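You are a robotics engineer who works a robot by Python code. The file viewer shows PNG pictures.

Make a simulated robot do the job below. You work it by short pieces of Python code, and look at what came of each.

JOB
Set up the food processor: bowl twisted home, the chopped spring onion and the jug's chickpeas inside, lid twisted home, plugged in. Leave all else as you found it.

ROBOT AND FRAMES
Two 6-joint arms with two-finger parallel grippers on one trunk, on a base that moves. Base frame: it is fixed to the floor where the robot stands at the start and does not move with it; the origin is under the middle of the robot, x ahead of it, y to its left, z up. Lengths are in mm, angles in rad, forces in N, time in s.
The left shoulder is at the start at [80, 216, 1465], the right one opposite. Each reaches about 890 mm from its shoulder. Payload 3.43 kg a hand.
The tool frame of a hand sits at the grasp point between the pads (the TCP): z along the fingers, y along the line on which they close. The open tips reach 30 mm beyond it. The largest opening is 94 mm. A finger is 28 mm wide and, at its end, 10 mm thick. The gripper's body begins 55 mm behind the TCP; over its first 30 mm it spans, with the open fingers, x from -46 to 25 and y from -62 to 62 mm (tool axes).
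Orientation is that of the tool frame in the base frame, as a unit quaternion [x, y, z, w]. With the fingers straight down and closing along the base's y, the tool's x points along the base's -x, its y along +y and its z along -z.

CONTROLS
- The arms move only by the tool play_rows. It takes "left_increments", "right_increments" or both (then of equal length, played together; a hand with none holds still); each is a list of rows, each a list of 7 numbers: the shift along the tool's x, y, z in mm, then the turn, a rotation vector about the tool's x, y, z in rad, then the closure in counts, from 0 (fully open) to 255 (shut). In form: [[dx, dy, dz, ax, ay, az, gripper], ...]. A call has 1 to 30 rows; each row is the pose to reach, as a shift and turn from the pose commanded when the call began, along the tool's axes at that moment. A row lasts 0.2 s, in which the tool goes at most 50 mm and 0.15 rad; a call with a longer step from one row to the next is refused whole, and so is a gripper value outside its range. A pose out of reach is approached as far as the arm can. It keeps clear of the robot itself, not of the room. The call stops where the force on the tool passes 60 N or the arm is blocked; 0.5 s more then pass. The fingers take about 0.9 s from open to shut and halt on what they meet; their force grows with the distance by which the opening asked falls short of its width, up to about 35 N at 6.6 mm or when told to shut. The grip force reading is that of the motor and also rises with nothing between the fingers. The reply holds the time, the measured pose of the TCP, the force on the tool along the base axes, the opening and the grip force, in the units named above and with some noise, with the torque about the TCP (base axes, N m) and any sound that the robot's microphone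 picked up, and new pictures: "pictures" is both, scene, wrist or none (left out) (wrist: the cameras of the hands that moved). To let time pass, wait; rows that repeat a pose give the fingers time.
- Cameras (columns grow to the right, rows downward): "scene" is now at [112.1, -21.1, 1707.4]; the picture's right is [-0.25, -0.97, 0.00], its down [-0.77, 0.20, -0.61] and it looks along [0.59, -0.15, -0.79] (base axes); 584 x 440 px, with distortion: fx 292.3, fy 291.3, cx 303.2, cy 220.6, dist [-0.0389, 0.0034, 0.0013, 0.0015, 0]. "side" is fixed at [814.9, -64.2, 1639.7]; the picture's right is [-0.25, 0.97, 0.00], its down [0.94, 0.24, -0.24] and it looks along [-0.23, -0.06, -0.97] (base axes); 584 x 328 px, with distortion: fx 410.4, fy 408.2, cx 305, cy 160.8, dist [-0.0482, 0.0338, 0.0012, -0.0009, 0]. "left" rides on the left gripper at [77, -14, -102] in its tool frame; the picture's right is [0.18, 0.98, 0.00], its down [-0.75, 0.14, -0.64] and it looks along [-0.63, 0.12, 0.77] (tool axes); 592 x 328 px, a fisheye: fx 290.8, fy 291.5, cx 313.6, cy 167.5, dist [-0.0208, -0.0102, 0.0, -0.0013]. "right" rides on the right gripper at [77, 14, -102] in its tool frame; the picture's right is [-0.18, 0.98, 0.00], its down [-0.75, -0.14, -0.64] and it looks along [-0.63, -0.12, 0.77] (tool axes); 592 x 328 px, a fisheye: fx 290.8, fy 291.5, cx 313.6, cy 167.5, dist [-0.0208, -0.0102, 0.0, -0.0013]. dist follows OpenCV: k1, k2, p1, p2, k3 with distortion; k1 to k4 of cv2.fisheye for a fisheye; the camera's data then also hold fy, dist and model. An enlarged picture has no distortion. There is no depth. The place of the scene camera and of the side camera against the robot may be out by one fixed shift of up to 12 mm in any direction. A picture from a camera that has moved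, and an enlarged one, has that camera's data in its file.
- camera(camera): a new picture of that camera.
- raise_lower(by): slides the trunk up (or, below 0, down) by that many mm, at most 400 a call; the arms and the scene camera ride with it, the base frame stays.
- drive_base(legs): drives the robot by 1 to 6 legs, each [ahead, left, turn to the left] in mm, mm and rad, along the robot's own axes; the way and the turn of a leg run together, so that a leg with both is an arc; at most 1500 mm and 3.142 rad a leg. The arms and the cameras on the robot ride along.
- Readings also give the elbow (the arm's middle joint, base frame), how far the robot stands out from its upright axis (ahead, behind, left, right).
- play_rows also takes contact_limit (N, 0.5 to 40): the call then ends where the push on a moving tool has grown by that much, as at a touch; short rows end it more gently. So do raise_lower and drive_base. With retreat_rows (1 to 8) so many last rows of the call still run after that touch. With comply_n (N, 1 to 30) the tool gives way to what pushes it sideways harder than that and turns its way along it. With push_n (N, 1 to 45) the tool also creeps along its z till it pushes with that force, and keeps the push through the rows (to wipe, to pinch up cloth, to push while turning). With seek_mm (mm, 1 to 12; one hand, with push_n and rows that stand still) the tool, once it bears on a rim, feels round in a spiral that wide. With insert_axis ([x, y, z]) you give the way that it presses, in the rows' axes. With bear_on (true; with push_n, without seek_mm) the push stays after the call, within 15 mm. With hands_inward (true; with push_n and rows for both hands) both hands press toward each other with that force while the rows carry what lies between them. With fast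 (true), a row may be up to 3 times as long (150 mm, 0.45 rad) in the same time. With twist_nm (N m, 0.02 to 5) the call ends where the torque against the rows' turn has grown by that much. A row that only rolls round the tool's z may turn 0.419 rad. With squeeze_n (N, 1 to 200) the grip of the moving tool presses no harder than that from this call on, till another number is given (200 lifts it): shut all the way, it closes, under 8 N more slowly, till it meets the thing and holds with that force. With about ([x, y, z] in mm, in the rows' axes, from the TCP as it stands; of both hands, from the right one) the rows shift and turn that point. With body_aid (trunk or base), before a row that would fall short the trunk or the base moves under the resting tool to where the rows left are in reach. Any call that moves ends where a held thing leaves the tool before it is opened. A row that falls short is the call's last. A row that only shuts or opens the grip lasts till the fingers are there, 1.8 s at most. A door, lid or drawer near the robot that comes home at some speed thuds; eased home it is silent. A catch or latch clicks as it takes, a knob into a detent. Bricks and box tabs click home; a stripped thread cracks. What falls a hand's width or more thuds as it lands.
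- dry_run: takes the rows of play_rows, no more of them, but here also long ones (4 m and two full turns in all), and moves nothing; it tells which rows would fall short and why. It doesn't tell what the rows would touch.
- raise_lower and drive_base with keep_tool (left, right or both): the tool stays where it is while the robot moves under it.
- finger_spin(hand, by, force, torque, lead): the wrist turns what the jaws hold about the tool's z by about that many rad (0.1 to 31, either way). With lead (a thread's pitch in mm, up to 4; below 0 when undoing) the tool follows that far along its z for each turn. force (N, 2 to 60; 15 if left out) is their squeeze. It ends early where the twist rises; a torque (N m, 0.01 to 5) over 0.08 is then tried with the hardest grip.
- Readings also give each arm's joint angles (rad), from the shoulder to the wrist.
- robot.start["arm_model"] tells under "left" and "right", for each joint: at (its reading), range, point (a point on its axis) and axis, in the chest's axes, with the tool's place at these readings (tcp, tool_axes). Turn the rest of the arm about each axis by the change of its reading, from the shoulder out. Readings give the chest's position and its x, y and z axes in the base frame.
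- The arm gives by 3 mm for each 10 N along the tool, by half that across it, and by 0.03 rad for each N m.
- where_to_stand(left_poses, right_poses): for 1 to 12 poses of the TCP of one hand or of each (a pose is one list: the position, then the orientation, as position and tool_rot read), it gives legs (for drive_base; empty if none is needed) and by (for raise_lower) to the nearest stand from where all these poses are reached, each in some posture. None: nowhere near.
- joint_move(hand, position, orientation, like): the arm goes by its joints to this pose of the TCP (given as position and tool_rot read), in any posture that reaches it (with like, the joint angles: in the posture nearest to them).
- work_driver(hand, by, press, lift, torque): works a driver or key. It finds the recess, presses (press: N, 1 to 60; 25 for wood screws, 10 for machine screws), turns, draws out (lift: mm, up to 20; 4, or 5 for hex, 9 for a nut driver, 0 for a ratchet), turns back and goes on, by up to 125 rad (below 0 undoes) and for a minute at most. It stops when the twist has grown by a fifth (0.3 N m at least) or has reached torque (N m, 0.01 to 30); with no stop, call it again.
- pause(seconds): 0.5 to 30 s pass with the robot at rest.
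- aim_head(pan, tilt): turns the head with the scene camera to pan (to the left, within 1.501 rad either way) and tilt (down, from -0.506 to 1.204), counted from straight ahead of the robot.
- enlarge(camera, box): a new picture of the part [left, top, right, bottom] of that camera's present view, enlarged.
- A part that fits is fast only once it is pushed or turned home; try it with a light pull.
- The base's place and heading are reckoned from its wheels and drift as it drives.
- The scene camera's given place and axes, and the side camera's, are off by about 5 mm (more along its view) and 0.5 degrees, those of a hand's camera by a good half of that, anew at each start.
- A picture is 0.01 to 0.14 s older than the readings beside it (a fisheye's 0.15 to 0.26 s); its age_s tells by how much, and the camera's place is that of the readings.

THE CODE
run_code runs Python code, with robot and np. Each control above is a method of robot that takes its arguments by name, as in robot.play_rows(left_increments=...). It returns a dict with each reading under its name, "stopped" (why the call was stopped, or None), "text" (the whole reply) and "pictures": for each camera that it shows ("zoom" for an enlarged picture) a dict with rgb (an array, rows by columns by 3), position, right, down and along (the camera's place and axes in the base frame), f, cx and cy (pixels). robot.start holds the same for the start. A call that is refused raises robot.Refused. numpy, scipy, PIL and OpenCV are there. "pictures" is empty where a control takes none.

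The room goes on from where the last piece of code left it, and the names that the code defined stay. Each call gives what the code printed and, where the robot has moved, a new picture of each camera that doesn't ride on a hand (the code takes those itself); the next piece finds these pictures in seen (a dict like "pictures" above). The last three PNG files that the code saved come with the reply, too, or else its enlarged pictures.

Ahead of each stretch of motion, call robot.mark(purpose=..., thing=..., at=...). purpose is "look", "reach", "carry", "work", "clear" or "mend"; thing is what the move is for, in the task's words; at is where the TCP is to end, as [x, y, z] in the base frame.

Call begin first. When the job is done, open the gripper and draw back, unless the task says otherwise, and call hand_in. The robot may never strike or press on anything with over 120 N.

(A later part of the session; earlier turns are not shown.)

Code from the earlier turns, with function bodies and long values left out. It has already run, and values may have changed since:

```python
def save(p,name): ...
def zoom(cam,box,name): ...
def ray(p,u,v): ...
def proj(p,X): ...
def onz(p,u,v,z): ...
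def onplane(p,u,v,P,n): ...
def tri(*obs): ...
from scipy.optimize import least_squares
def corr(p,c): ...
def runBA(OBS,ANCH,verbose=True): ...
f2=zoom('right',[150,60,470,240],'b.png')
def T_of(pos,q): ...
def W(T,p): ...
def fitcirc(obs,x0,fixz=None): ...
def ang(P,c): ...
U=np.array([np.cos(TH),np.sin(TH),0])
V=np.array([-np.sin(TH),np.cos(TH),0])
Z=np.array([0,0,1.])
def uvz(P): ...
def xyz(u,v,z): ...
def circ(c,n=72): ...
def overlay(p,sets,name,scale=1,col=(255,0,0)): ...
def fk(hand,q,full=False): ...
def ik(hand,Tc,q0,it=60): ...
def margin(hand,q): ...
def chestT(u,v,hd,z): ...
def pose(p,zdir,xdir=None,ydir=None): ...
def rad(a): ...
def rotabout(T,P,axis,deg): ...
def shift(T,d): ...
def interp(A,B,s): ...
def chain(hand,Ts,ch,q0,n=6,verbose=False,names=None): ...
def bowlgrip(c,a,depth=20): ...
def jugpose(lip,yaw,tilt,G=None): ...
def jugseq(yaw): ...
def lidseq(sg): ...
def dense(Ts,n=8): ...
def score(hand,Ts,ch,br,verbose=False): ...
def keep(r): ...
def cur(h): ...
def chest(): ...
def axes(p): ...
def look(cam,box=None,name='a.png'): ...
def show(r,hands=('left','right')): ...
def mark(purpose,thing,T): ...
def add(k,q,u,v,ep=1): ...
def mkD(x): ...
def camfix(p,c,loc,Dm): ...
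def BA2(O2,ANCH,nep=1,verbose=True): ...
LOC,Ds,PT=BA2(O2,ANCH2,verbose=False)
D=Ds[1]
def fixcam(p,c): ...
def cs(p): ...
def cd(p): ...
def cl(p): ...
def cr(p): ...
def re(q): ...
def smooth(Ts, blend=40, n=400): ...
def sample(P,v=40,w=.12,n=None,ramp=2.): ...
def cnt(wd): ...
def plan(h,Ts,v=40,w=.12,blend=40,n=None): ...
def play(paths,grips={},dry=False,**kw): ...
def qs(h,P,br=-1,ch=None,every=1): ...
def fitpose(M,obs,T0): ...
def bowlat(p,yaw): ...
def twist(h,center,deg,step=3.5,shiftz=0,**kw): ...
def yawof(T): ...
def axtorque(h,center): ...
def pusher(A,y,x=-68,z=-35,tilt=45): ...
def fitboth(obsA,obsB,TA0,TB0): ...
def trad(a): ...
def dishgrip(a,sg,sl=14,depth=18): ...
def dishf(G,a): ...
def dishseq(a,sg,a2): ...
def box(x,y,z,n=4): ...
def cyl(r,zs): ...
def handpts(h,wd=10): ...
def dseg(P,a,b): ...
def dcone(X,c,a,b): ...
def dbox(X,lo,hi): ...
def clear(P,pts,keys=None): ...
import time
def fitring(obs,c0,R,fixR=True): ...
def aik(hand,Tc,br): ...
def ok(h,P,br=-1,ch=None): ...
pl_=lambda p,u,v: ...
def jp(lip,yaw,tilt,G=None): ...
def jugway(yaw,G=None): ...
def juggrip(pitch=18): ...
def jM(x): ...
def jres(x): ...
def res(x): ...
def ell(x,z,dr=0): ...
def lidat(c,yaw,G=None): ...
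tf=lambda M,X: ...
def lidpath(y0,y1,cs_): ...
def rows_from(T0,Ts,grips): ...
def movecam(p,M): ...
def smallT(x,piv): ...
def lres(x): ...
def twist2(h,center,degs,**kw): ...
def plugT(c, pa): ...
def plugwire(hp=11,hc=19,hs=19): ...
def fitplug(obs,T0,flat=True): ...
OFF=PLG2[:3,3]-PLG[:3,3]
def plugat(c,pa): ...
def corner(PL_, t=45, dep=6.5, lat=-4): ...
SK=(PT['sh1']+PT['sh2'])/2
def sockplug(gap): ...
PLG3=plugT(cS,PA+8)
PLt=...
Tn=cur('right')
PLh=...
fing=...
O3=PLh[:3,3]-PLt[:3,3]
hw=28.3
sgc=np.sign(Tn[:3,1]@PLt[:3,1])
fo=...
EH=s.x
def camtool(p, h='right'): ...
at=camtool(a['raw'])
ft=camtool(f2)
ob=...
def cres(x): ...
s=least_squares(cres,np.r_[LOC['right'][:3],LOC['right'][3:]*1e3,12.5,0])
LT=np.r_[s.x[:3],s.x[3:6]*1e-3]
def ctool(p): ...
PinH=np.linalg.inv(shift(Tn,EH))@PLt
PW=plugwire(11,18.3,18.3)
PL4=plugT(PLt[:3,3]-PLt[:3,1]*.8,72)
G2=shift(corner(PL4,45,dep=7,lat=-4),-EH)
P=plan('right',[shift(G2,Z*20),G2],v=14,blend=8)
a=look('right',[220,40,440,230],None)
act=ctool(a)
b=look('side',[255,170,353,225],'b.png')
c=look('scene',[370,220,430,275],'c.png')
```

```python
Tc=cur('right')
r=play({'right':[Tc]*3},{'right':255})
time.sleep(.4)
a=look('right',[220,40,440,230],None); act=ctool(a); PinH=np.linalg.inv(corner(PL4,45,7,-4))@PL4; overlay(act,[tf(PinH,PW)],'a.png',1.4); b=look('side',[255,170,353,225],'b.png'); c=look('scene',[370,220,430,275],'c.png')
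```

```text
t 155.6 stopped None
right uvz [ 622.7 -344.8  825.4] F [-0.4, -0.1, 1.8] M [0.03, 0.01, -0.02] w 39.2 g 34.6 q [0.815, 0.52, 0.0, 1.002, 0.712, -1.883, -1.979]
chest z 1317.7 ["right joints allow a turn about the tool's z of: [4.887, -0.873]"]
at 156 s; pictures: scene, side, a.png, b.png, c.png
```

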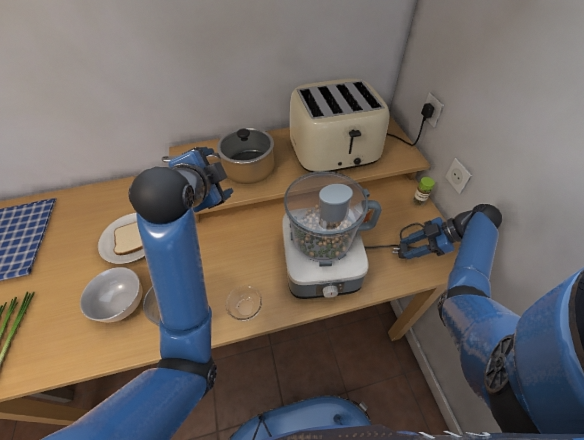

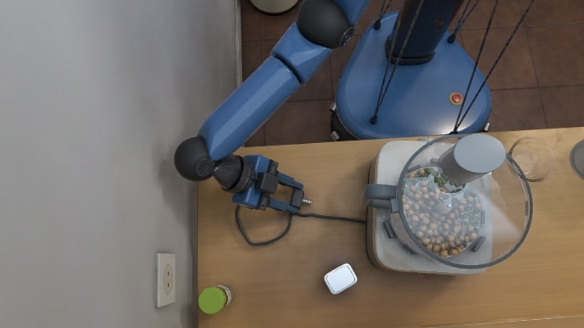

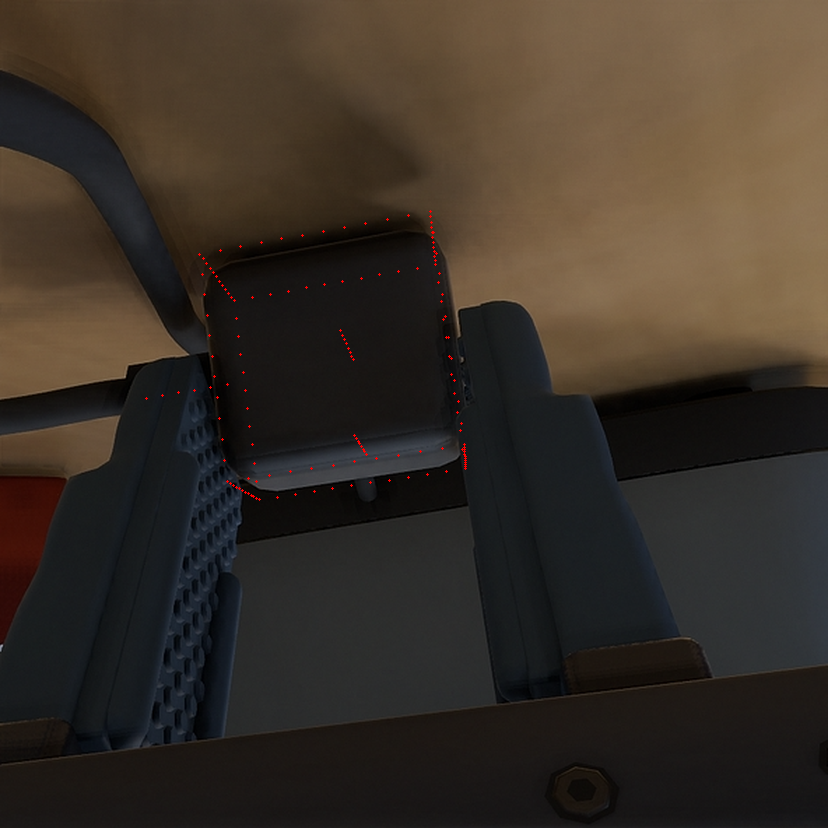

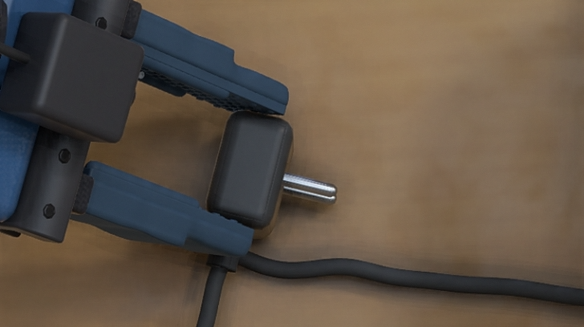

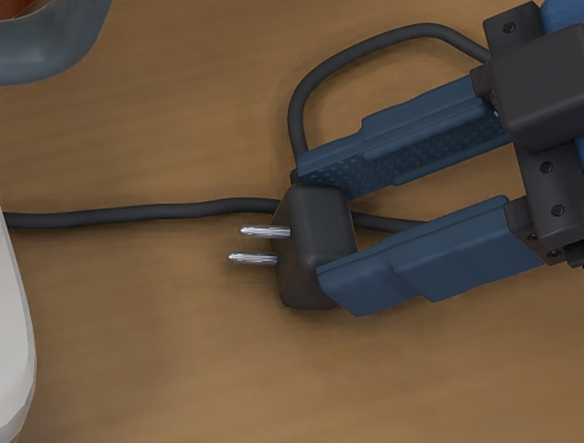

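```python
Tc=cur('right'); PinH=np.linalg.inv(shift(Tc,EH))@PL4; PinH[1,3]=0; print(PinH.round(2))
def sockT(gap,d=(0,0,0)): return shift(pose(SK+V*(30+gap)+np.array(d),U,xdir=-V)@np.linalg.inv(PinH),-EH)
DZ2=150; ch=chest(); Ci=np.linalg.inv(ch)
Tend=shift(sockT(55),Z*DZ2)
Tup=shift(rotabout(Tc,Tc[:3,3],Z,-8),Z*55)
qa=aik('right',Ci@Tup,-1)[0]; qb=aik('right',Ci@Tend,-1)[0]; print(qa,qb)
mids=[ch@fk('right',qa+(qb-qa)*s_) for s_ in np.linspace(0,1,9)]
mids=[shift(T,(Tup[:3,3]-mids[0][:3,3])*(1-s_)+(Tend[:3,3]-mids[-1][:3,3])*s_) for T,s_ in zip(mids,np.linspace(0,1,9))]
P=plan('right',mids,v=40,w=.14,blend=30)
g=ok('right',P);cl_=clear([shift(T,EH) for T in P],np.concatenate([handpts('right',39),tf(PinH,PW)]),['wall','hdl','lid','base','cumin','shelf','toaster']);print(cl_)
ex=xyz(685,-179,785)
print([(uvz(W(T@PinH,[0,0,0])).round().tolist(),round(np.linalg.norm(W(T@PinH,[0,33,0])-ex))) for T in P[::3]])
rr=play({'right':P},dry=True)
print('descent',clear([shift(Tend,EH-Z*d) for d in range(0,DZ2+1,15)],handpts('right',39),['wall','hdl','lid','base','cumin']),clear([shift(cur('left'),-Z*d) for d in range(0,DZ2+1,15)],handpts('left',78),['jug','lid','bowl']))
q_=qb;print('elbow',uvz(W(shift(ch,-Z*DZ2),fk('right',q_,True)[1][3])))
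```

```text
[[-0.7   0.    0.71  2.56]
 [-0.   -1.    0.    0.  ]
 [ 0.71  0.    0.7  37.58]
 [ 0.    0.    0.    1.  ]]
[ 0.83  0.45  0.    1.3   0.79 -1.96 -1.72] [ 0.45  0.24  0.    1.79 -0.66 -0.56  2.15]
right rows 30 margin 0.064 over 0
{'wall': (12, 0), 'hdl': (57, 29), 'lid': (74, 29), 'base': (110, 0), 'cumin': (31, 19), 'shelf': (118, 20), 'toaster': (164, 29)}
[([631.0, -321.0, 807.0], 157), ([645.0, -335.0, 841.0], 185), ([663.0, -359.0, 827.0], 212), ([679.0, -387.0, 821.0], 242), ([695.0, -417.0, 828.0], 272), ([711.0, -447.0, 849.0], 298), ([726.0, -470.0, 885.0], 319), ([741.0, -483.0, 934.0], 339), ([755.0, -482.0, 993.0], 359), ([767.0, -463.0, 1058.0], 380)]
dry 30 every row is in reach
descent {'wall': (88, 0), 'hdl': (48, 3), 'lid': (68, 2), 'base': (52, 10), 'cumin': (37, 10)} {'jug': (80, 10), 'lid': (99, 4), 'bowl': (104, 5)}
elbow [ 326.56 -150.51  824.18]
at 156 s; pictures: scene, side
```

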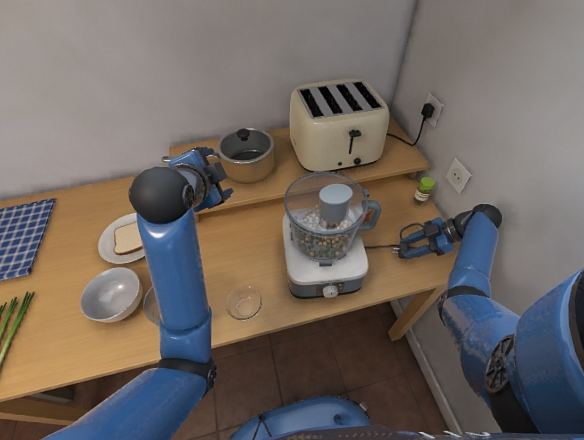

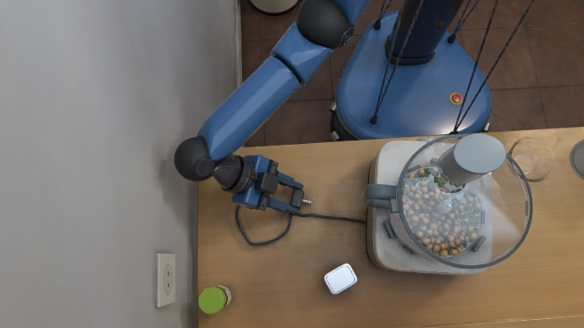

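```python
ss=np.linspace(0,1,9)
pp=[xyz(634,-320,855),xyz(643,-325,880),xyz(655,-337,905),xyz(672,-355,933),xyz(692,-376,963),xyz(713,-397,993),xyz(733,-417,1023),xyz(753,-436,1053)]
mids2=[shift(T,p-EH-W(T@PinH,[0,0,0])) for T,p in zip(mids[:-1],pp)]+[Tend]
P=plan('right',mids2,v=40,w=.145,blend=30)
g=ok('right',P);cl_=clear([shift(T,EH) for T in P],np.concatenate([handpts('right',39),tf(PinH,PW)]),['wall','hdl','lid','base','cumin','shelf','toaster']);print(cl_)
rr=play({'right':P},dry=True)
if g and 'every row' in rr['text'] and len(P)<=30 and min(v[0] for v in cl_.values())>=10:
    mark('carry','plug',sockT(5))
    r=play({'right':P}); time.sleep(.3)
    a=look('right',None,'a.png'); b=look('side',[120,140,390,328],'b.png'); c=look('scene',[350,130,500,290],'c.png')
```

```text
right rows 30 margin 0.054 over 0
{'wall': (11, 0), 'hdl': (33, 20), 'lid': (64, 20), 'base': (111, 0), 'cumin': (121, 17), 'shelf': (171, 18), 'toaster': (164, 29)}
dry 30 every row is in reach
t 161.9 stopped None
right uvz [ 740.4 -427.5 1079.3] F [-0.2, 0.6, -0.4] M [-0.01, 0.03, 0.03] w 39.3 g 35.0 q [0.452, 0.232, 0.0, 1.787, -0.674, -0.55, 2.166]
chest z 1317.7 ["right joints allow a turn about the tool's z of: [0.873, -5.061]"]
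at 162 s; pictures: scene, side, a.png, b.png, c.png
```

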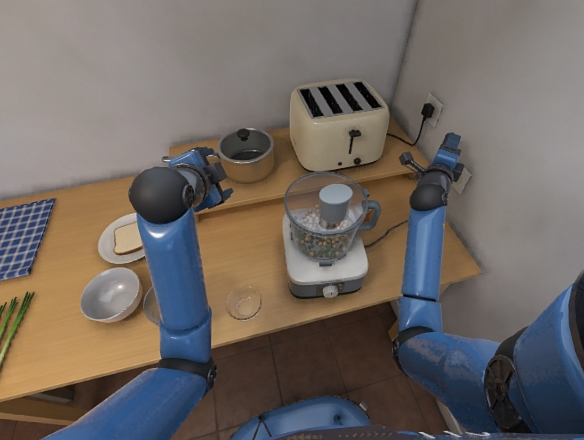

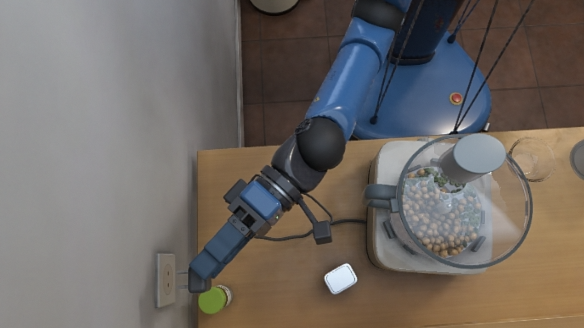

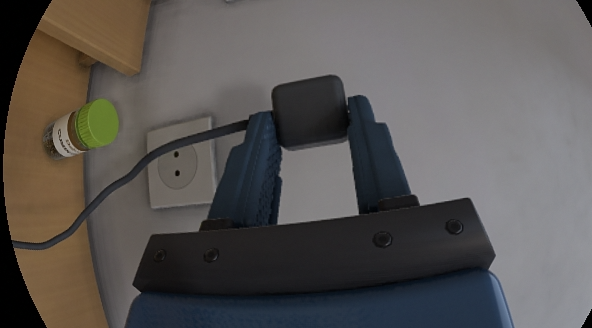

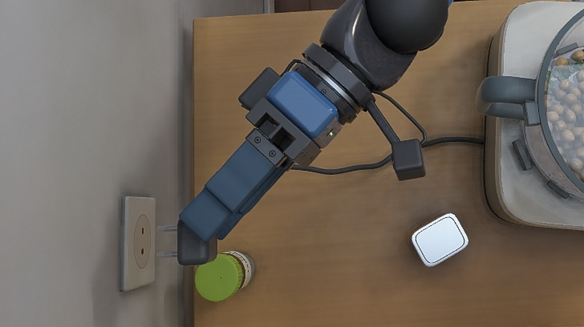

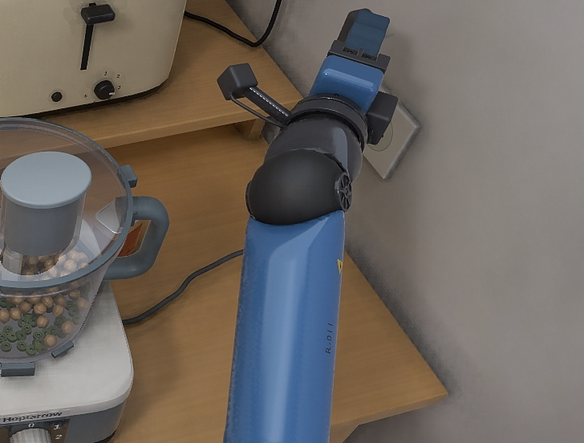

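```python
sa=look('right',[130,95,240,220],'a.png'); sb=look('side',[140,240,238,310],'b.png'); sc=look('right',[220,40,440,230],'c.png')
Th=cur('right'); print(uvz(W(shift(Th,EH)@PinH,[0,0,0])))
```

```text
[ 769.21 -448.11 1080.6 ]
at 162 s; pictures: a.png, b.png, c.png
```

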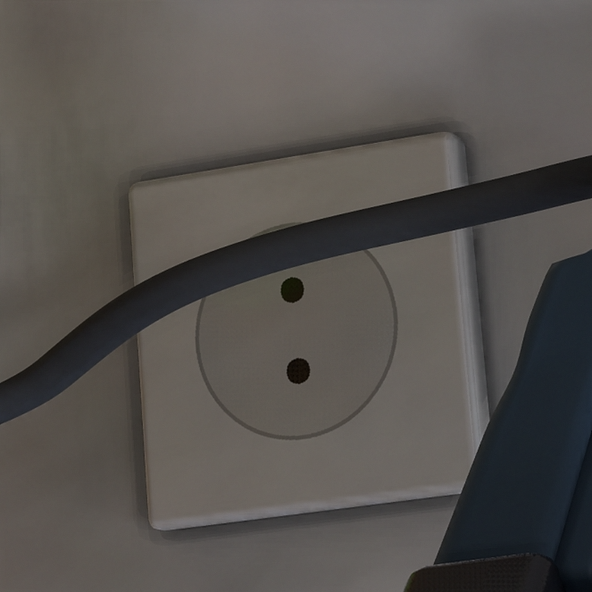

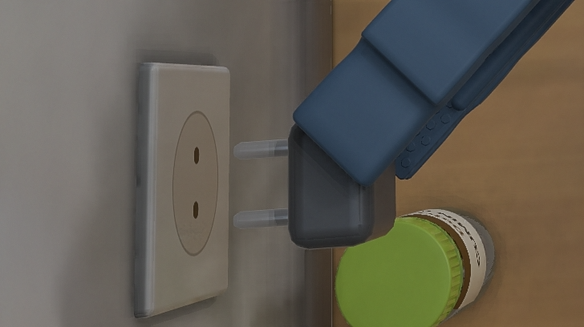

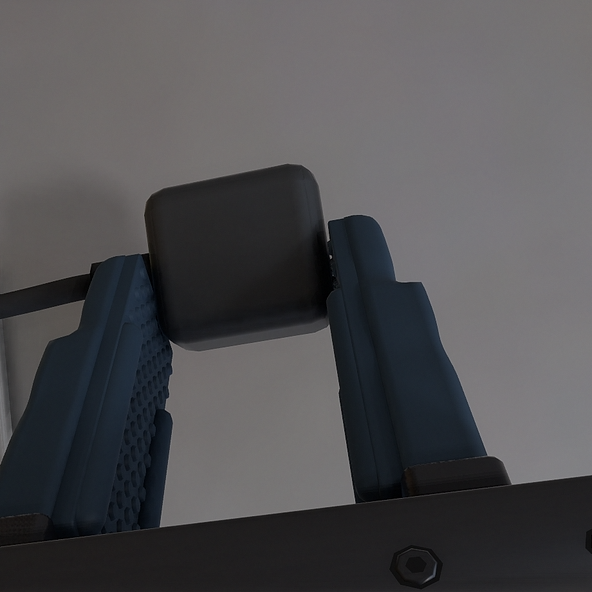

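```python
import inspect
T=cur('right'); print(uvz(T[:3,3]), chest() if True else None)
print(uvz(sockT(55)[:3,3]), uvz(sockT(0)[:3,3]), uvz(sockT(-19)[:3,3]))
```

```text
[ 740.38 -427.46 1079.3 ] [[   0.95   -0.31    0.     95.67]
 [   0.31    0.95   -0.    156.86]
 [  -0.      0.      1.   1317.7 ]
 [   0.      0.      0.      1.  ]]
[ 741.26 -429.51  930.08] [ 741.26 -484.51  930.08] [ 741.26 -503.51  930.08]
at 162 s; pictures: none, as the robot has not moved
```

```python
mark('carry','plug',sockT(55))
r=keep(robot.raise_lower(by=-150,contact_limit=12)); show(r,['right','left'])
import time; time.sleep(.3)
T=cur('right'); print(uvz(T[:3,3]))
a=look('right',None,'a.png'); b=look('side',None,'b.png')
```

```text
t 171.9 stopped None
right uvz [ 740.2 -428.3  930.9] F [0.7, -0.5, -0.1] M [-0.02, -0.01, 0.03] w 39.2 g 34.9 q [0.452, 0.232, 0.0, 1.785, -0.675, -0.546, 2.168]
left uvz [ 710.9  161.5 1010.5] F [-0.1, 0.0, -0.7] M [0.01, -0.02, -0.01] w 77.9 g 0.0 q [-0.353, 0.435, 0.0, 2.272, -0.044, -1.759, -1.127]
chest z 1171.0 []
[ 740.19 -428.35  930.9 ]
at 172 s; pictures: scene, side, a.png, b.png
```

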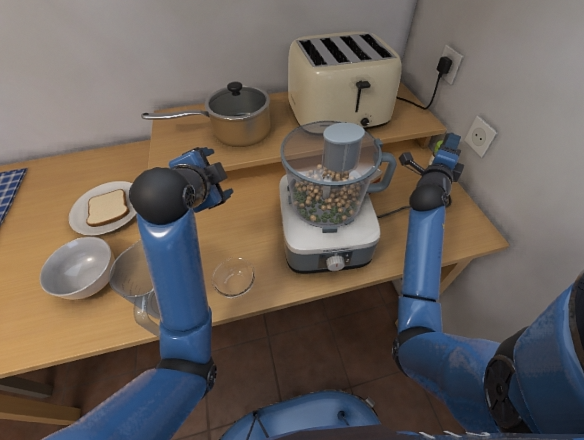

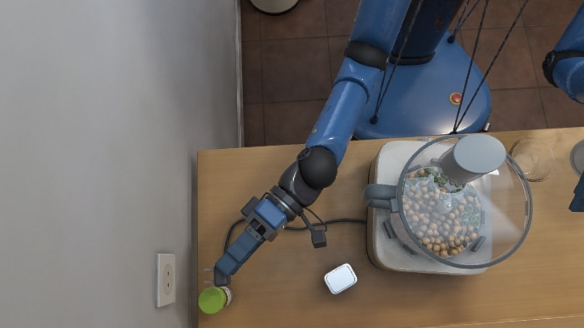

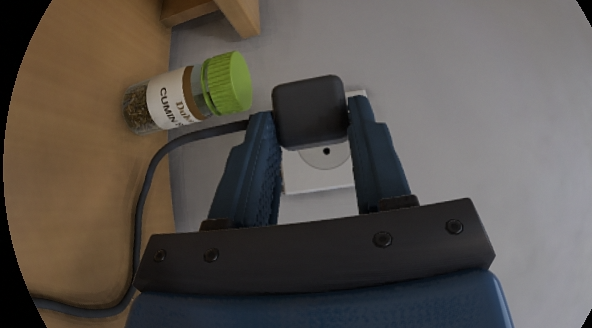

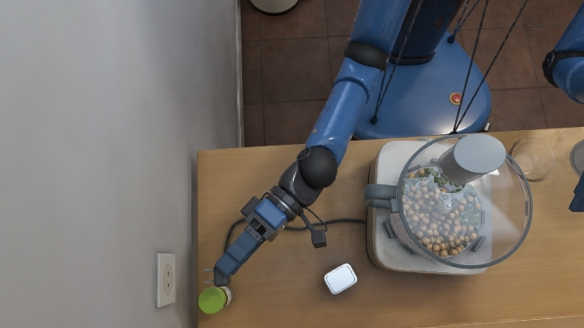

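```python
T1=cur('right')
pa=look('side',[145,235,245,325],'a.png'); pb=look('right',[250,60,400,210],'b.png'); pc=look('scene',[410,100,510,190],'c.png')
print(pa['rgb'].shape,pb['rgb'].shape,pc['rgb'].shape)
H1=xyz(760.6,-535.1,931.3);H2=xyz(779.5,-535.2,931.1)
Tp=shift(T1,EH)@PinH
tips=W(Tp,np.array([[30,0,9.5],[30,0,-9.5],[11,0,9.5],[11,0,-9.5]]))
print([uvz(t) for t in tips])
for p in(pa,pb,pc): print(proj(p,np.array([H1,H2])).round(1), proj(p,tips).round(1))
```

```text
(327, 584, 3) (592, 592, 3) (443, 584, 3)
Traceback (most recent call last):
  File "code121", line 6, in <module>
    tips=W(Tp,np.array([[30,0,9.5],[30,0,-9.5],[11,0,9.5],[11,0,-9.5]]))
  File "code12", line 2, in W
    def W(T,p): return (T@np.r_[p,1])[:3]
                          ~~~~~^^^^^
ValueError: all the input arrays must have same number of dimensions, but the array at index 0 has 2 dimension(s) and the array at index 1 has 1 dimension(s)
at 172 s; pictures: a.png, b.png, c.png
```

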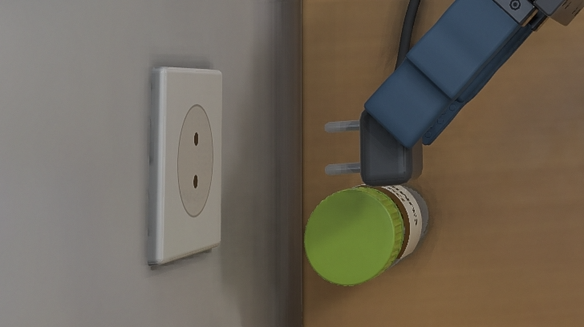

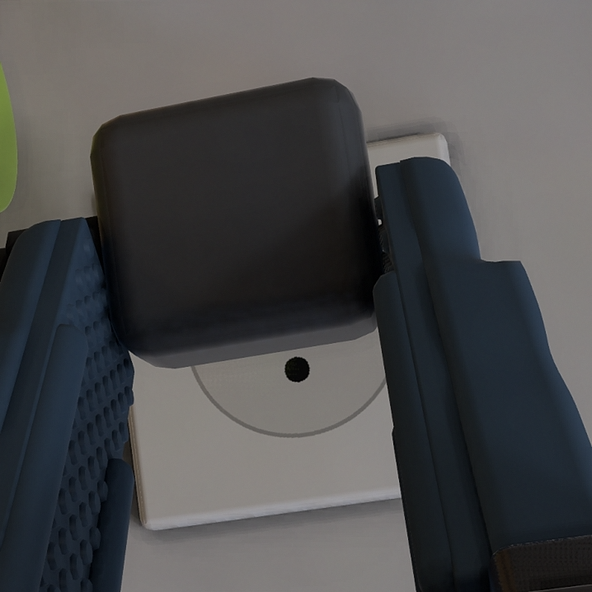

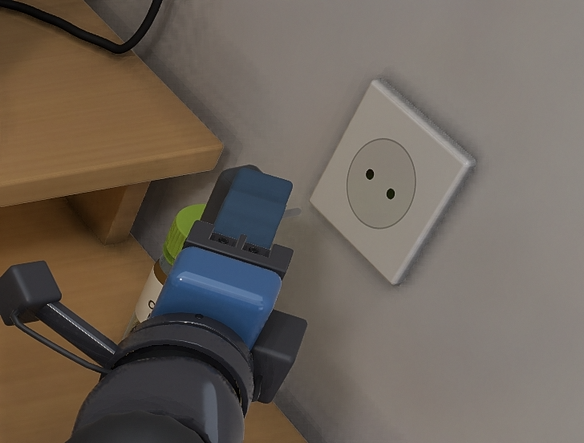

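```python
pa=look('side',[160,250,225,295],'a.png'); pc=look('scene',[450,120,490,155],'c.png')
print(pa['rgb'].shape,pc['rgb'].shape)
tips=tf(Tp,np.array([[30,0,9.5],[30,0,-9.5],[11,0,9.5],[11,0,-9.5]]))
print([uvz(t) for t in tips])
for p in(pa,pc): print(proj(p,np.array([H1,H2])).round(1), proj(p,tips).round(1))
```

```text
(327, 584, 3) (443, 584, 3)
[array([ 778.56, -478.97,  932.29]), array([ 759.56, -478.98,  932.25]), array([ 778.55, -459.97,  932.23]), array([ 759.55, -459.98,  932.19])]
[[118.5 169.2]
 [117.2 254.6]] [[361.8 233.5]
 [361.3 147.8]
 [444.9 227.6]
 [443.8 142.1]]
[[433.8 233.8]
 [380.6 184.2]] [[164.3 221.1]
 [215.3 273.1]
 [ 88.2 234.8]
 [138.2 287.2]]
at 172 s; pictures: a.png, c.png
```

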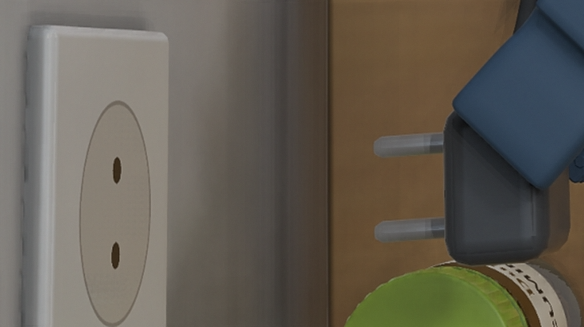

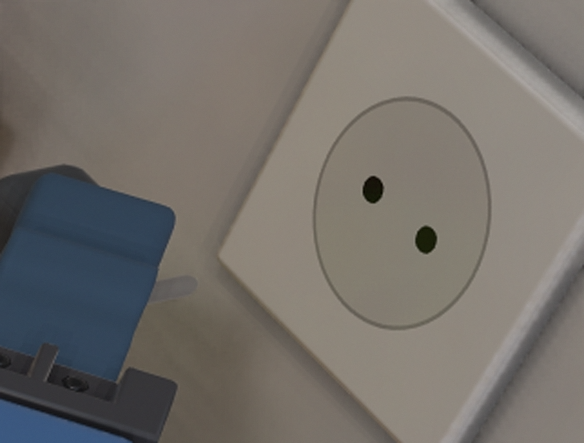

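```python
def tri2(obs):
    def res(x): return np.concatenate([proj(p,x[None])[0]-np.array(uv) for p,uv in obs])
    s=least_squares(res,SK.copy()); return s.x,s.fun.round(1)
for n,o in dict(hn=[(pa,(117,170)),(pc,(426,240))],hf=[(pa,(115.5,255.5)),(pc,(373,189.5))],tip=[(pa,(373.5,147.5)),(pc,(198,285))]).items():
    x,f=tri2(o); print(n,uvz(x),f)
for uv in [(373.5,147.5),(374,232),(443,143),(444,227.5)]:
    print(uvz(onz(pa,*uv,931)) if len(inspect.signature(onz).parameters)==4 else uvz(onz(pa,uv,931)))
```

```text
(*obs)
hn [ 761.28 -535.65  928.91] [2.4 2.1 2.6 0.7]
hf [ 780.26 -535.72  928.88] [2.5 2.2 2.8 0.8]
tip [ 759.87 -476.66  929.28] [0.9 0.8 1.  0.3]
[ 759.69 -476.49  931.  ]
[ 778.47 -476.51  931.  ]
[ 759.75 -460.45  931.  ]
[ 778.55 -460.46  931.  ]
at 172 s; pictures: none, as the robot has not moved
```

```python
Tg=shift(T1,U*1.3-V*53+np.array([0,0,-.4]))
P=plan('right',[Tg],v=14)
Pend=shift(T1,U*1.3-V*80)
print(ok('right',P+[Pend]))
mark('carry','plug',Tg)
r=play({'right':P},contact_limit=8)
time.sleep(.3)
T2=cur('right'); print(uvz(T2[:3,3])-uvz(Tg[:3,3]))
pa=look('side',[155,250,220,295],'a.png'); pc=look('scene',[455,120,495,155],'c.png'); pb=look('right',None,'b.png')
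```

```text
right rows 7 margin 0.786 over 0
True
t 174.5 stopped None
right uvz [ 743.2 -483.8  930. ] F [-0.5, -0.7, -0.1] M [-0.02, 0.0, 0.02] w 39.2 g 35.0 q [0.557, 0.304, 0.0, 1.682, -0.52, -0.469, 2.04]
chest z 1171.0 ["right joints allow a turn about the tool's z of: [0.873, -5.061]"]
[ 1.67 -2.48 -0.5 ]
at 174 s; pictures: scene, side, a.png, c.png, b.png
```

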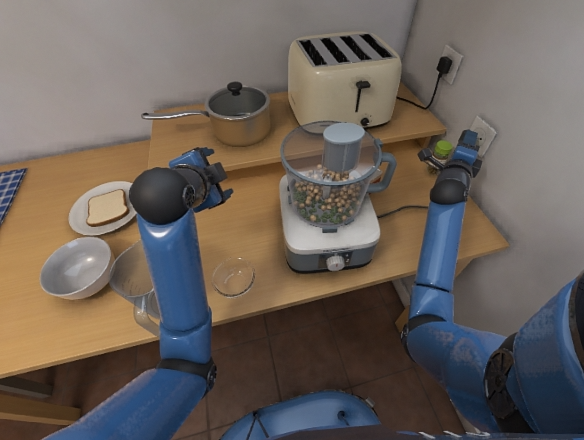

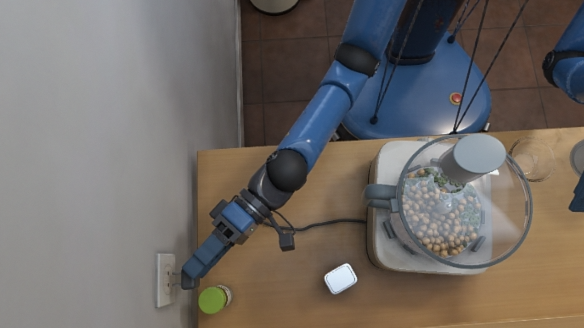

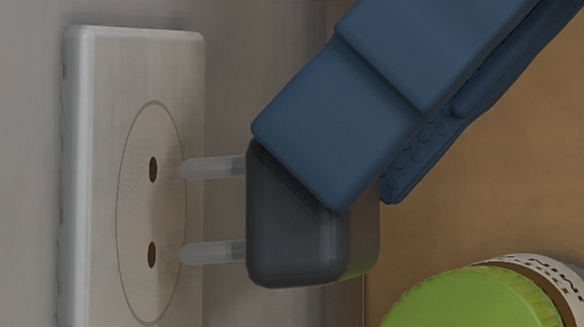

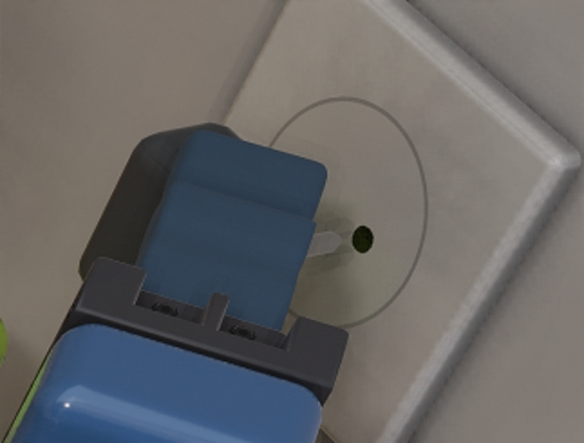

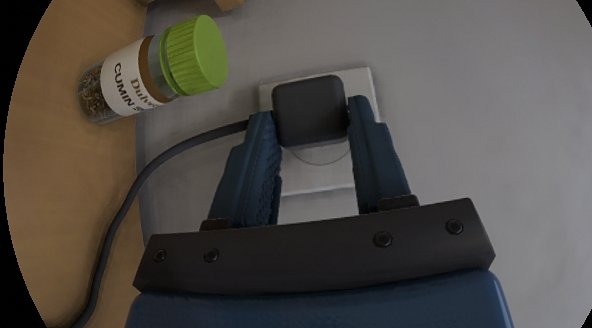

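```python
for n,o in dict(hn=[(pa,(153,169.5)),(pc,(362.5,239.5))],tip=[(pa,(180,169.5)),(pc,(341,240))]).items():
    x,f=tri2(o); print(n,uvz(x),f)
for uv in [(153,169.5),(152,255),(180,169.5),(179.5,254.5),(245,165),(245,250.5)]:
    print(uvz(onz(pa,*uv,929)))
pd=look('scene',[468,132,488,147],'c.png')
Rr=T2[:3,:3]@PinH[:3,:3]; print([ [round(float(Rr[:,i]@a),3) for a in (U,V,np.array([0,0,1]))] for i in range(3)])
```

```text
hn [ 761.28 -535.61  928.95] [2.5 2.2 2.7 0.8]
tip [ 761.43 -529.33  929.97] [1.3 1.2 1.4 0.4]
[ 760.75 -536.21  929.  ]
[ 779.77 -536.18  929.  ]
[ 761.17 -529.97  929.  ]
[ 780.09 -529.86  929.  ]
[ 761.16 -514.95  929.  ]
[ 780.21 -514.82  929.  ]
[[0.001, -1.0, 0.003], [0.002, -0.003, -1.0], [1.0, 0.001, 0.002]]
at 174 s; pictures: c.png
```

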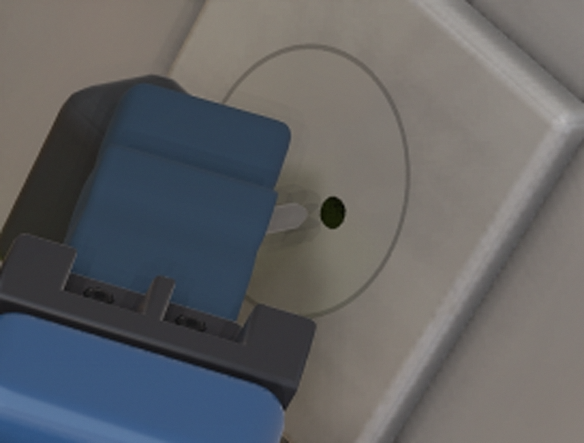

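```python
d0=-U*.3+np.array([0,0,-.6])
P=[shift(T2,d0-V*s) for s in (3,6,9,12,15,18,21,23.5,26,28)]
mark('work','plug',shift(T2,d0-V*25.5))
r=play({'right':P},contact_limit=25)
print(r['text'])
time.sleep(.3)
T3=cur('right'); print(uvz(T3[:3,3])-uvz(T2[:3,3]))
pa=look('side',[155,250,220,295],'a.png'); pc=look('scene',[455,120,495,155],'c.png'); pb=look('right',[230,40,410,220],'b.png')
```

```text
t 177.0 stopped None
right uvz [ 740.9 -501.2  929. ] F [-7.0, 13.6, -0.9] M [0.09, 0.01, 0.29] w 39.2 g 34.9 q [0.604, 0.333, 0.0, 1.634, -0.415, -0.426, 1.953]
chest z 1170.3 ["right joints allow a turn about the tool's z of: [1.047, -4.887]"]
t: 177.0
left_position: [625.5, 383.6, 1010.6]
left_tool_rot: [0.479, 0.749, 0.251, 0.383]
left_ft_force: [-0.3, -0.4, -0.3]
left_ft_torque: [-0.01, 0.0, 0.05]
left_width: 77.9
left_gripper_force: 0.1
left_joint angles: [-0.353, 0.435, 0.0, 2.272, -0.044, -1.759, -1.127]
left_elbow: [293.2, 391.2, 856.1]
right_position: [860.5, -238.0, 929.0]
right_tool_rot: [0.6, 0.372, 0.373, 0.602]
right_ft_force: [-7.0, 13.6, -0.9]
right_ft_torque: [0.09, 0.01, 0.29]
right_width: 39.2
right_gripper_force: 34.9
right_joint angles: [0.604, 0.333, 0.0, 1.634, -0.415, -0.426, 1.953]
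right_elbow: [382.2, -59.0, 840.3]
right joints allow a turn about the tool's z of: [1.047, -4.887]
trunk travel left (down, up): [-501.0, 339.0]
robot x, y, heading: [98.6, 164.6, 0.31]
stands out: [637.0, 337.0, 354.0, 650.0]
chest position: [93.3, 167.0, 1170.3]
chest axes: [[0.9521, 0.3058, 0.0001], [-0.3058, 0.9521, -0.002], [-0.0007, 0.0018, 1.0]]
head pan, tilt: [-0.251, 0.913]
[ -2.22 -17.37  -1.  ]
at 177 s; pictures: scene, side, a.png, c.png, b.png
```

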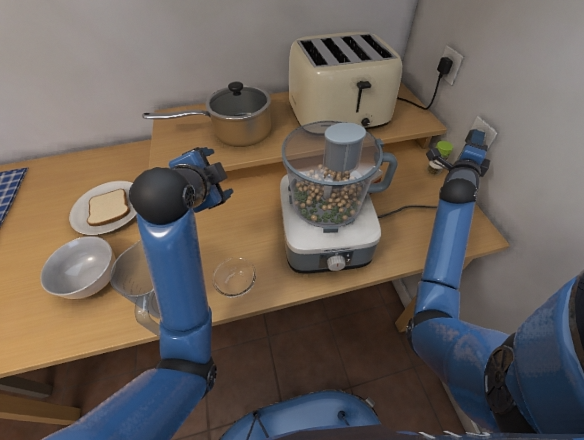

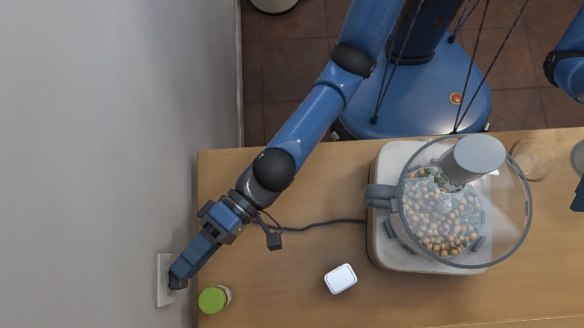

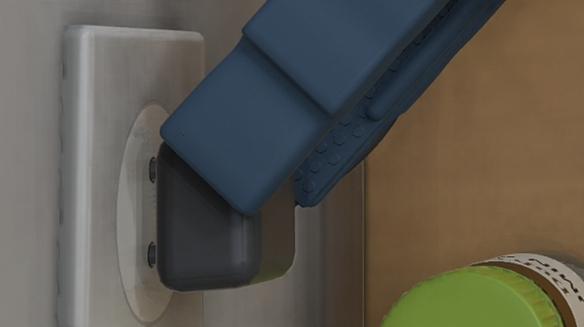

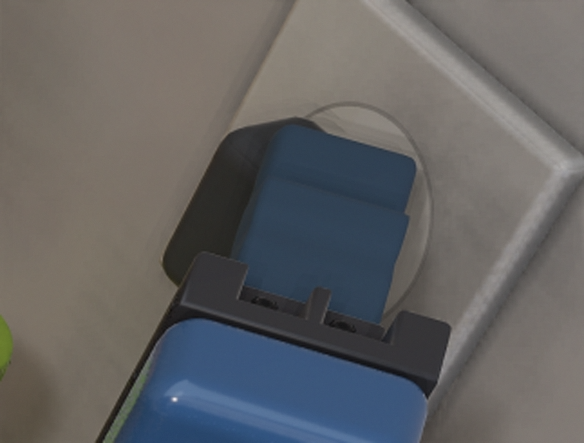

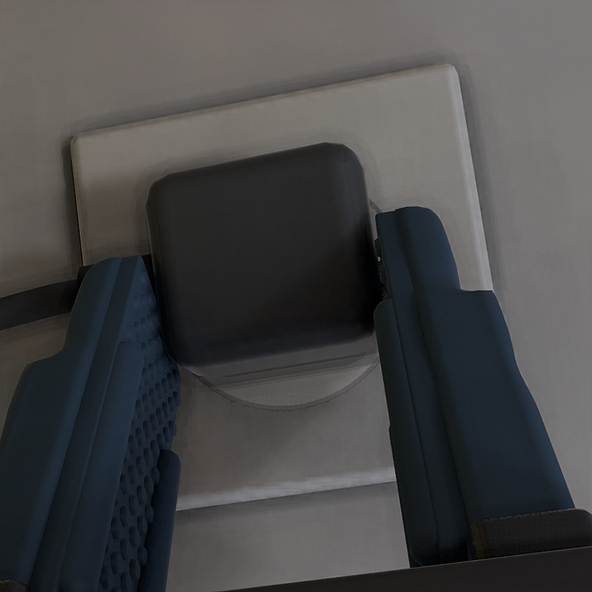

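```python
P=[shift(T3,-V*s) for s in (2.5,5,7.5,10,12,14)]
r=play({'right':P},contact_limit=20)
F=D[:3,:3]@np.array(r['right_ft_force']); print(F@U,F@V,F[2]); print([l for l in r['text'].split('\n') if 'sound' in l or 'stop' in l or 'heard' in l])
time.sleep(.3)
T4=cur('right'); print(uvz(T4[:3,3])-uvz(T2[:3,3]))
pa=look('side',[155,250,220,295],'a.png'); pc=look('scene',[455,120,495,155],'c.png'); pb=look('right',[230,40,410,220],'b.png')
```

```text
t 178.6 stopped None
right uvz [ 740.5 -508.3  931.1] F [-14.2, 28.0, -2.1] M [0.25, 0.08, 0.32] w 39.0 g 35.0 q [0.621, 0.344, 0.0, 1.618, -0.358, -0.419, 1.906]
chest z 1170.0 ["right joints allow a turn about the tool's z of: [1.047, -4.887]", 'heard: snap']
-4.77275753111866 31.0299981558032 -2.1
['heard: snap']
[ -2.66 -24.49   1.1 ]
at 179 s; pictures: scene, side, a.png, c.png, b.png
```

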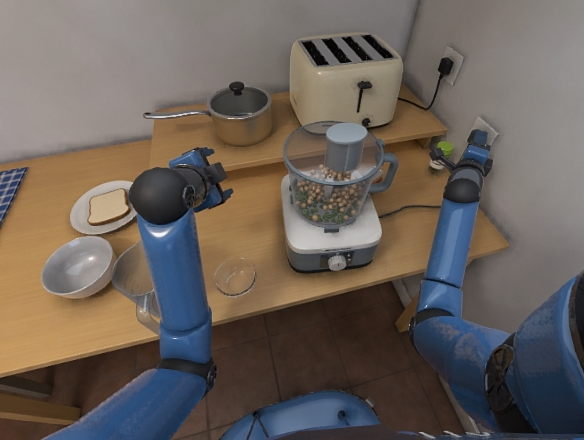

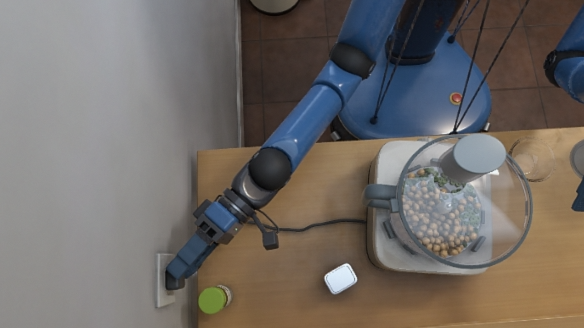

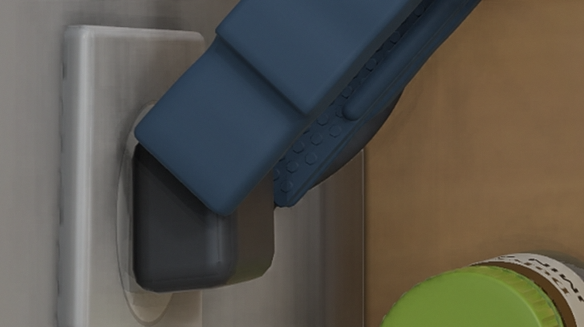

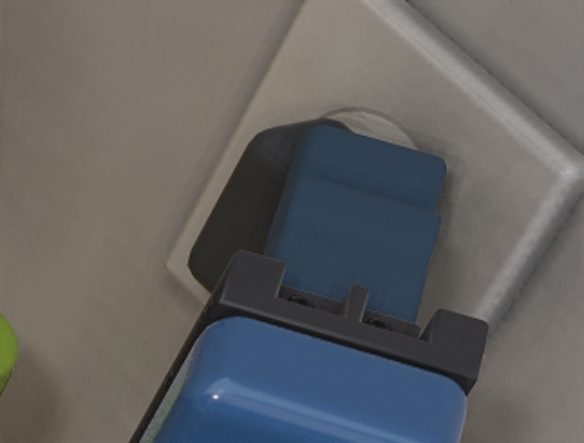

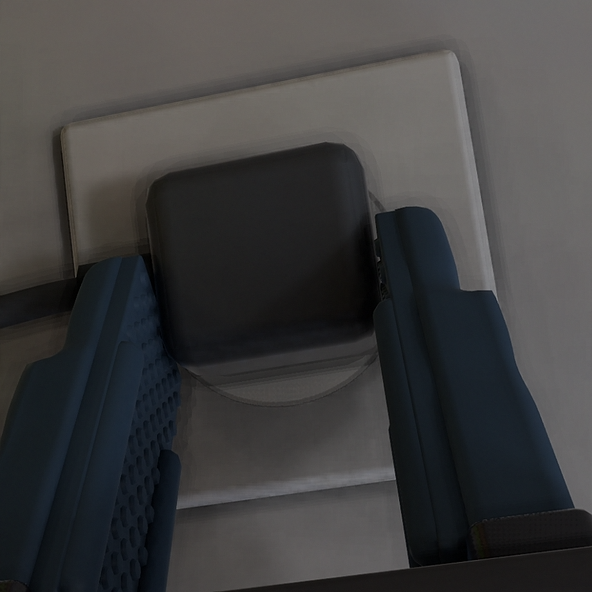

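```python
mark('work','plug',shift(T4,V*1))
P=[shift(T4,V*s) for s in (6,12,16,18.5,18.5,18.5)]
r=play({'right':P})
F=D[:3,:3]@np.array(r['right_ft_force']); print(F@U,F@V,F[2]); print([l for l in r['text'].split('\n') if 'heard' in l])
time.sleep(.3)
T5=cur('right'); print(uvz(T5[:3,3])-uvz(T2[:3,3]))
pa=look('side',[155,250,220,295],'a.png')
```

```text
t 179.9 stopped None
right uvz [ 742.  -507.3  929.3] F [2.4, -3.6, 1.2] M [-0.05, -0.05, 0.05] w 39.0 g 34.9 q [0.604, 0.339, 0.0, 1.625, -0.443, -0.424, 1.974]
chest z 1171.5 ["right joints allow a turn about the tool's z of: [1.047, -4.887]"]
1.1593603203427216 -4.1684389941097635 1.2
[]
[ -1.18 -23.5   -0.7 ]
at 180 s; pictures: scene, side, a.png
```

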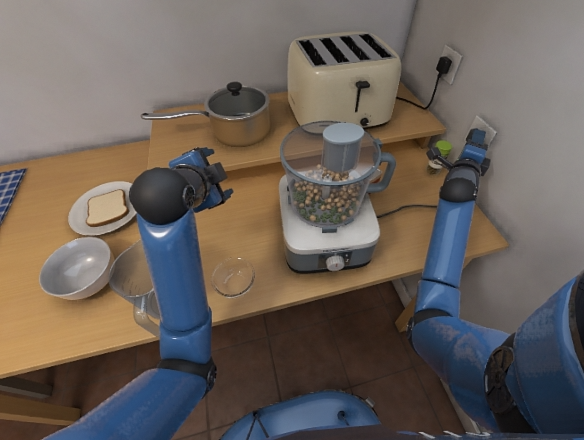

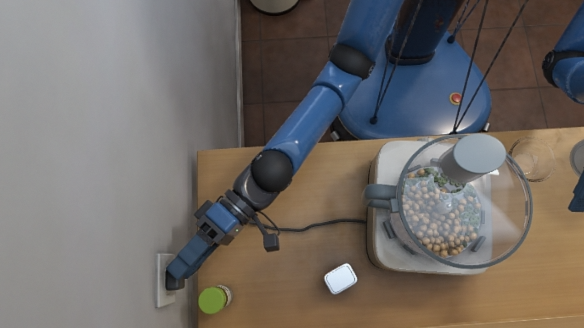

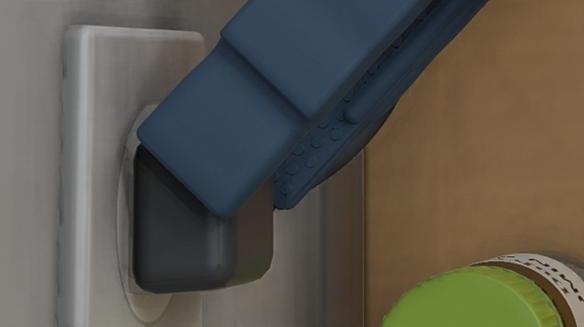

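```python
zt=T5[:3,2]
Ta=shift(T5,-zt*45); Tb=shift(T5,-zt*115+np.array([0,0,35]))
P=sample(smooth([T5,Ta,Tb],25),24,.12,None)
print(ok('right',P))
print(clear(P[2:],handpts('right',60),['wall','hdl','lid','bowl','base','cumin','table']))
rows=[T5,T5,T5]+list(P)
print([round(float(np.linalg.norm(p[:3,3]-T5[:3,3])),1) for p in rows])
play({'right':rows},{'right':cnt(60)},dry=True)
```

```text
right rows 8 margin 0.478 over 0
True
{'wall': (35, 0), 'hdl': (70, 5), 'lid': (116, 5), 'bowl': (112, 5), 'base': (69, 5), 'cumin': (46, 0), 'table': (97, 0)}
[0.0, 0.0, 0.0, 5.1, 20.4, 40.7, 60.6, 80.2, 100.0, 115.0, 120.0]
dry 11 every row is in reach
at 180 s; pictures: scene, side
```

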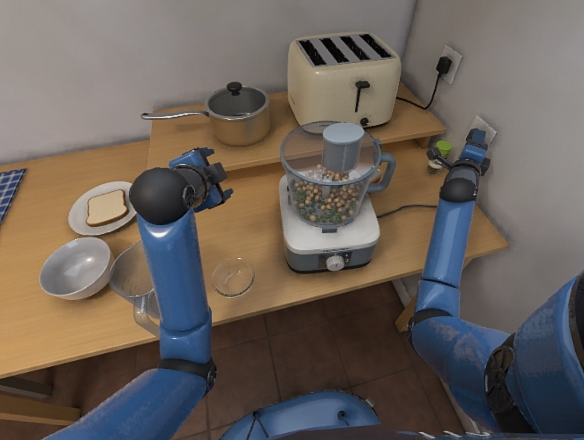

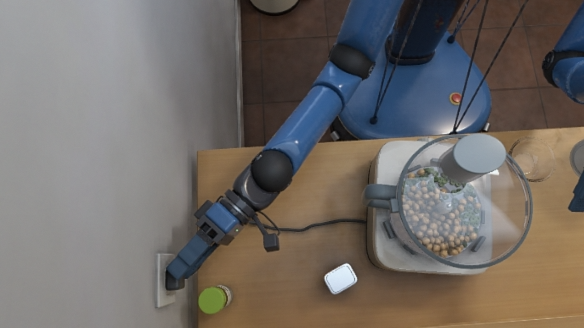

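```python
mark('clear','plug',Tb)
r=play({'right':[T5]},{'right':cnt(60)})
if r['right_width']>48:
    P=plan('right',[Ta,Tb],v=26,blend=25)
    r=play({'right':P})
time.sleep(.3)
pa=look('side',[155,250,220,295],'a.png'); pc=look('scene',[440,100,520,180],'c.png'); pb=look('right',None,'b.png')
```

```text
t 181.6 stopped None
right uvz [ 742.9 -506.4  929.3] F [-0.6, 1.3, -1.0] M [0.05, 0.02, 0.04] w 60.2 g 0.1 q [0.602, 0.34, 0.0, 1.625, -0.443, -0.429, 1.974]
chest z 1171.5 ["right joints allow a turn about the tool's z of: [1.047, -4.887]"]
t 183.4 stopped None
right uvz [ 658.8 -423.4  962.1] F [0.9, 0.5, 0.1] M [0.0, 0.03, 0.01] w 59.8 g 0.1 q [0.543, 0.079, 0.0, 2.094, -0.408, -0.641, 1.901]
chest z 1171.5 ["right joints allow a turn about the tool's z of: [1.047, -4.887]"]
at 183 s; pictures: scene, side, a.png, c.png, b.png
```

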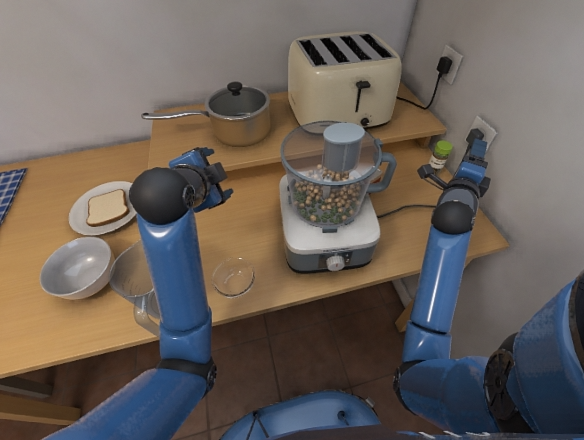

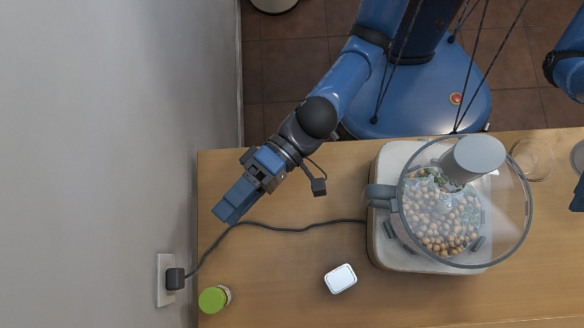

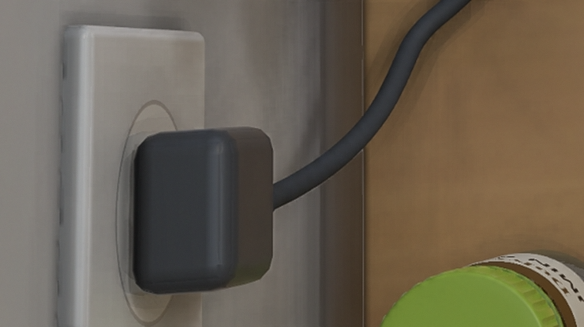

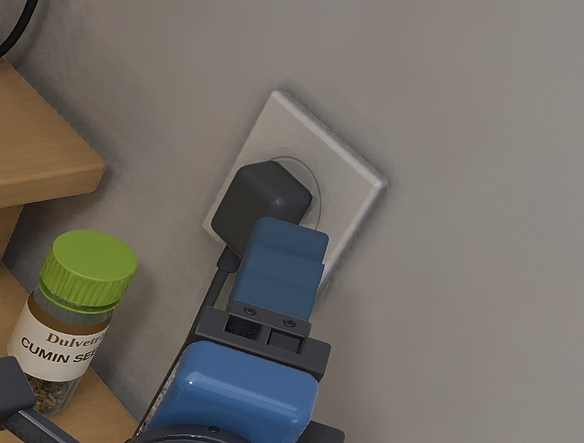

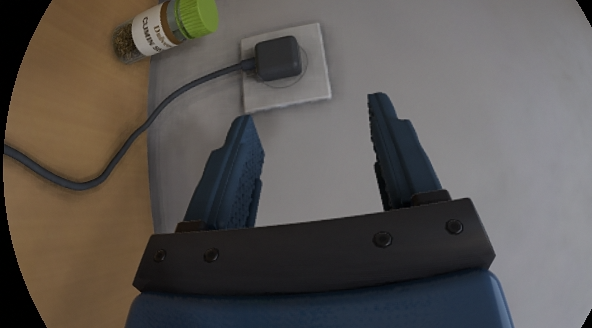

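```python
a=look('scene',[260,105,420,285],'a.png'); b=look('side',[350,115,584,300],'b.png'); c=look('scene',[30,170,290,350],'c.png')
```

```text
at 183 s; pictures: a.png, b.png, c.png
```

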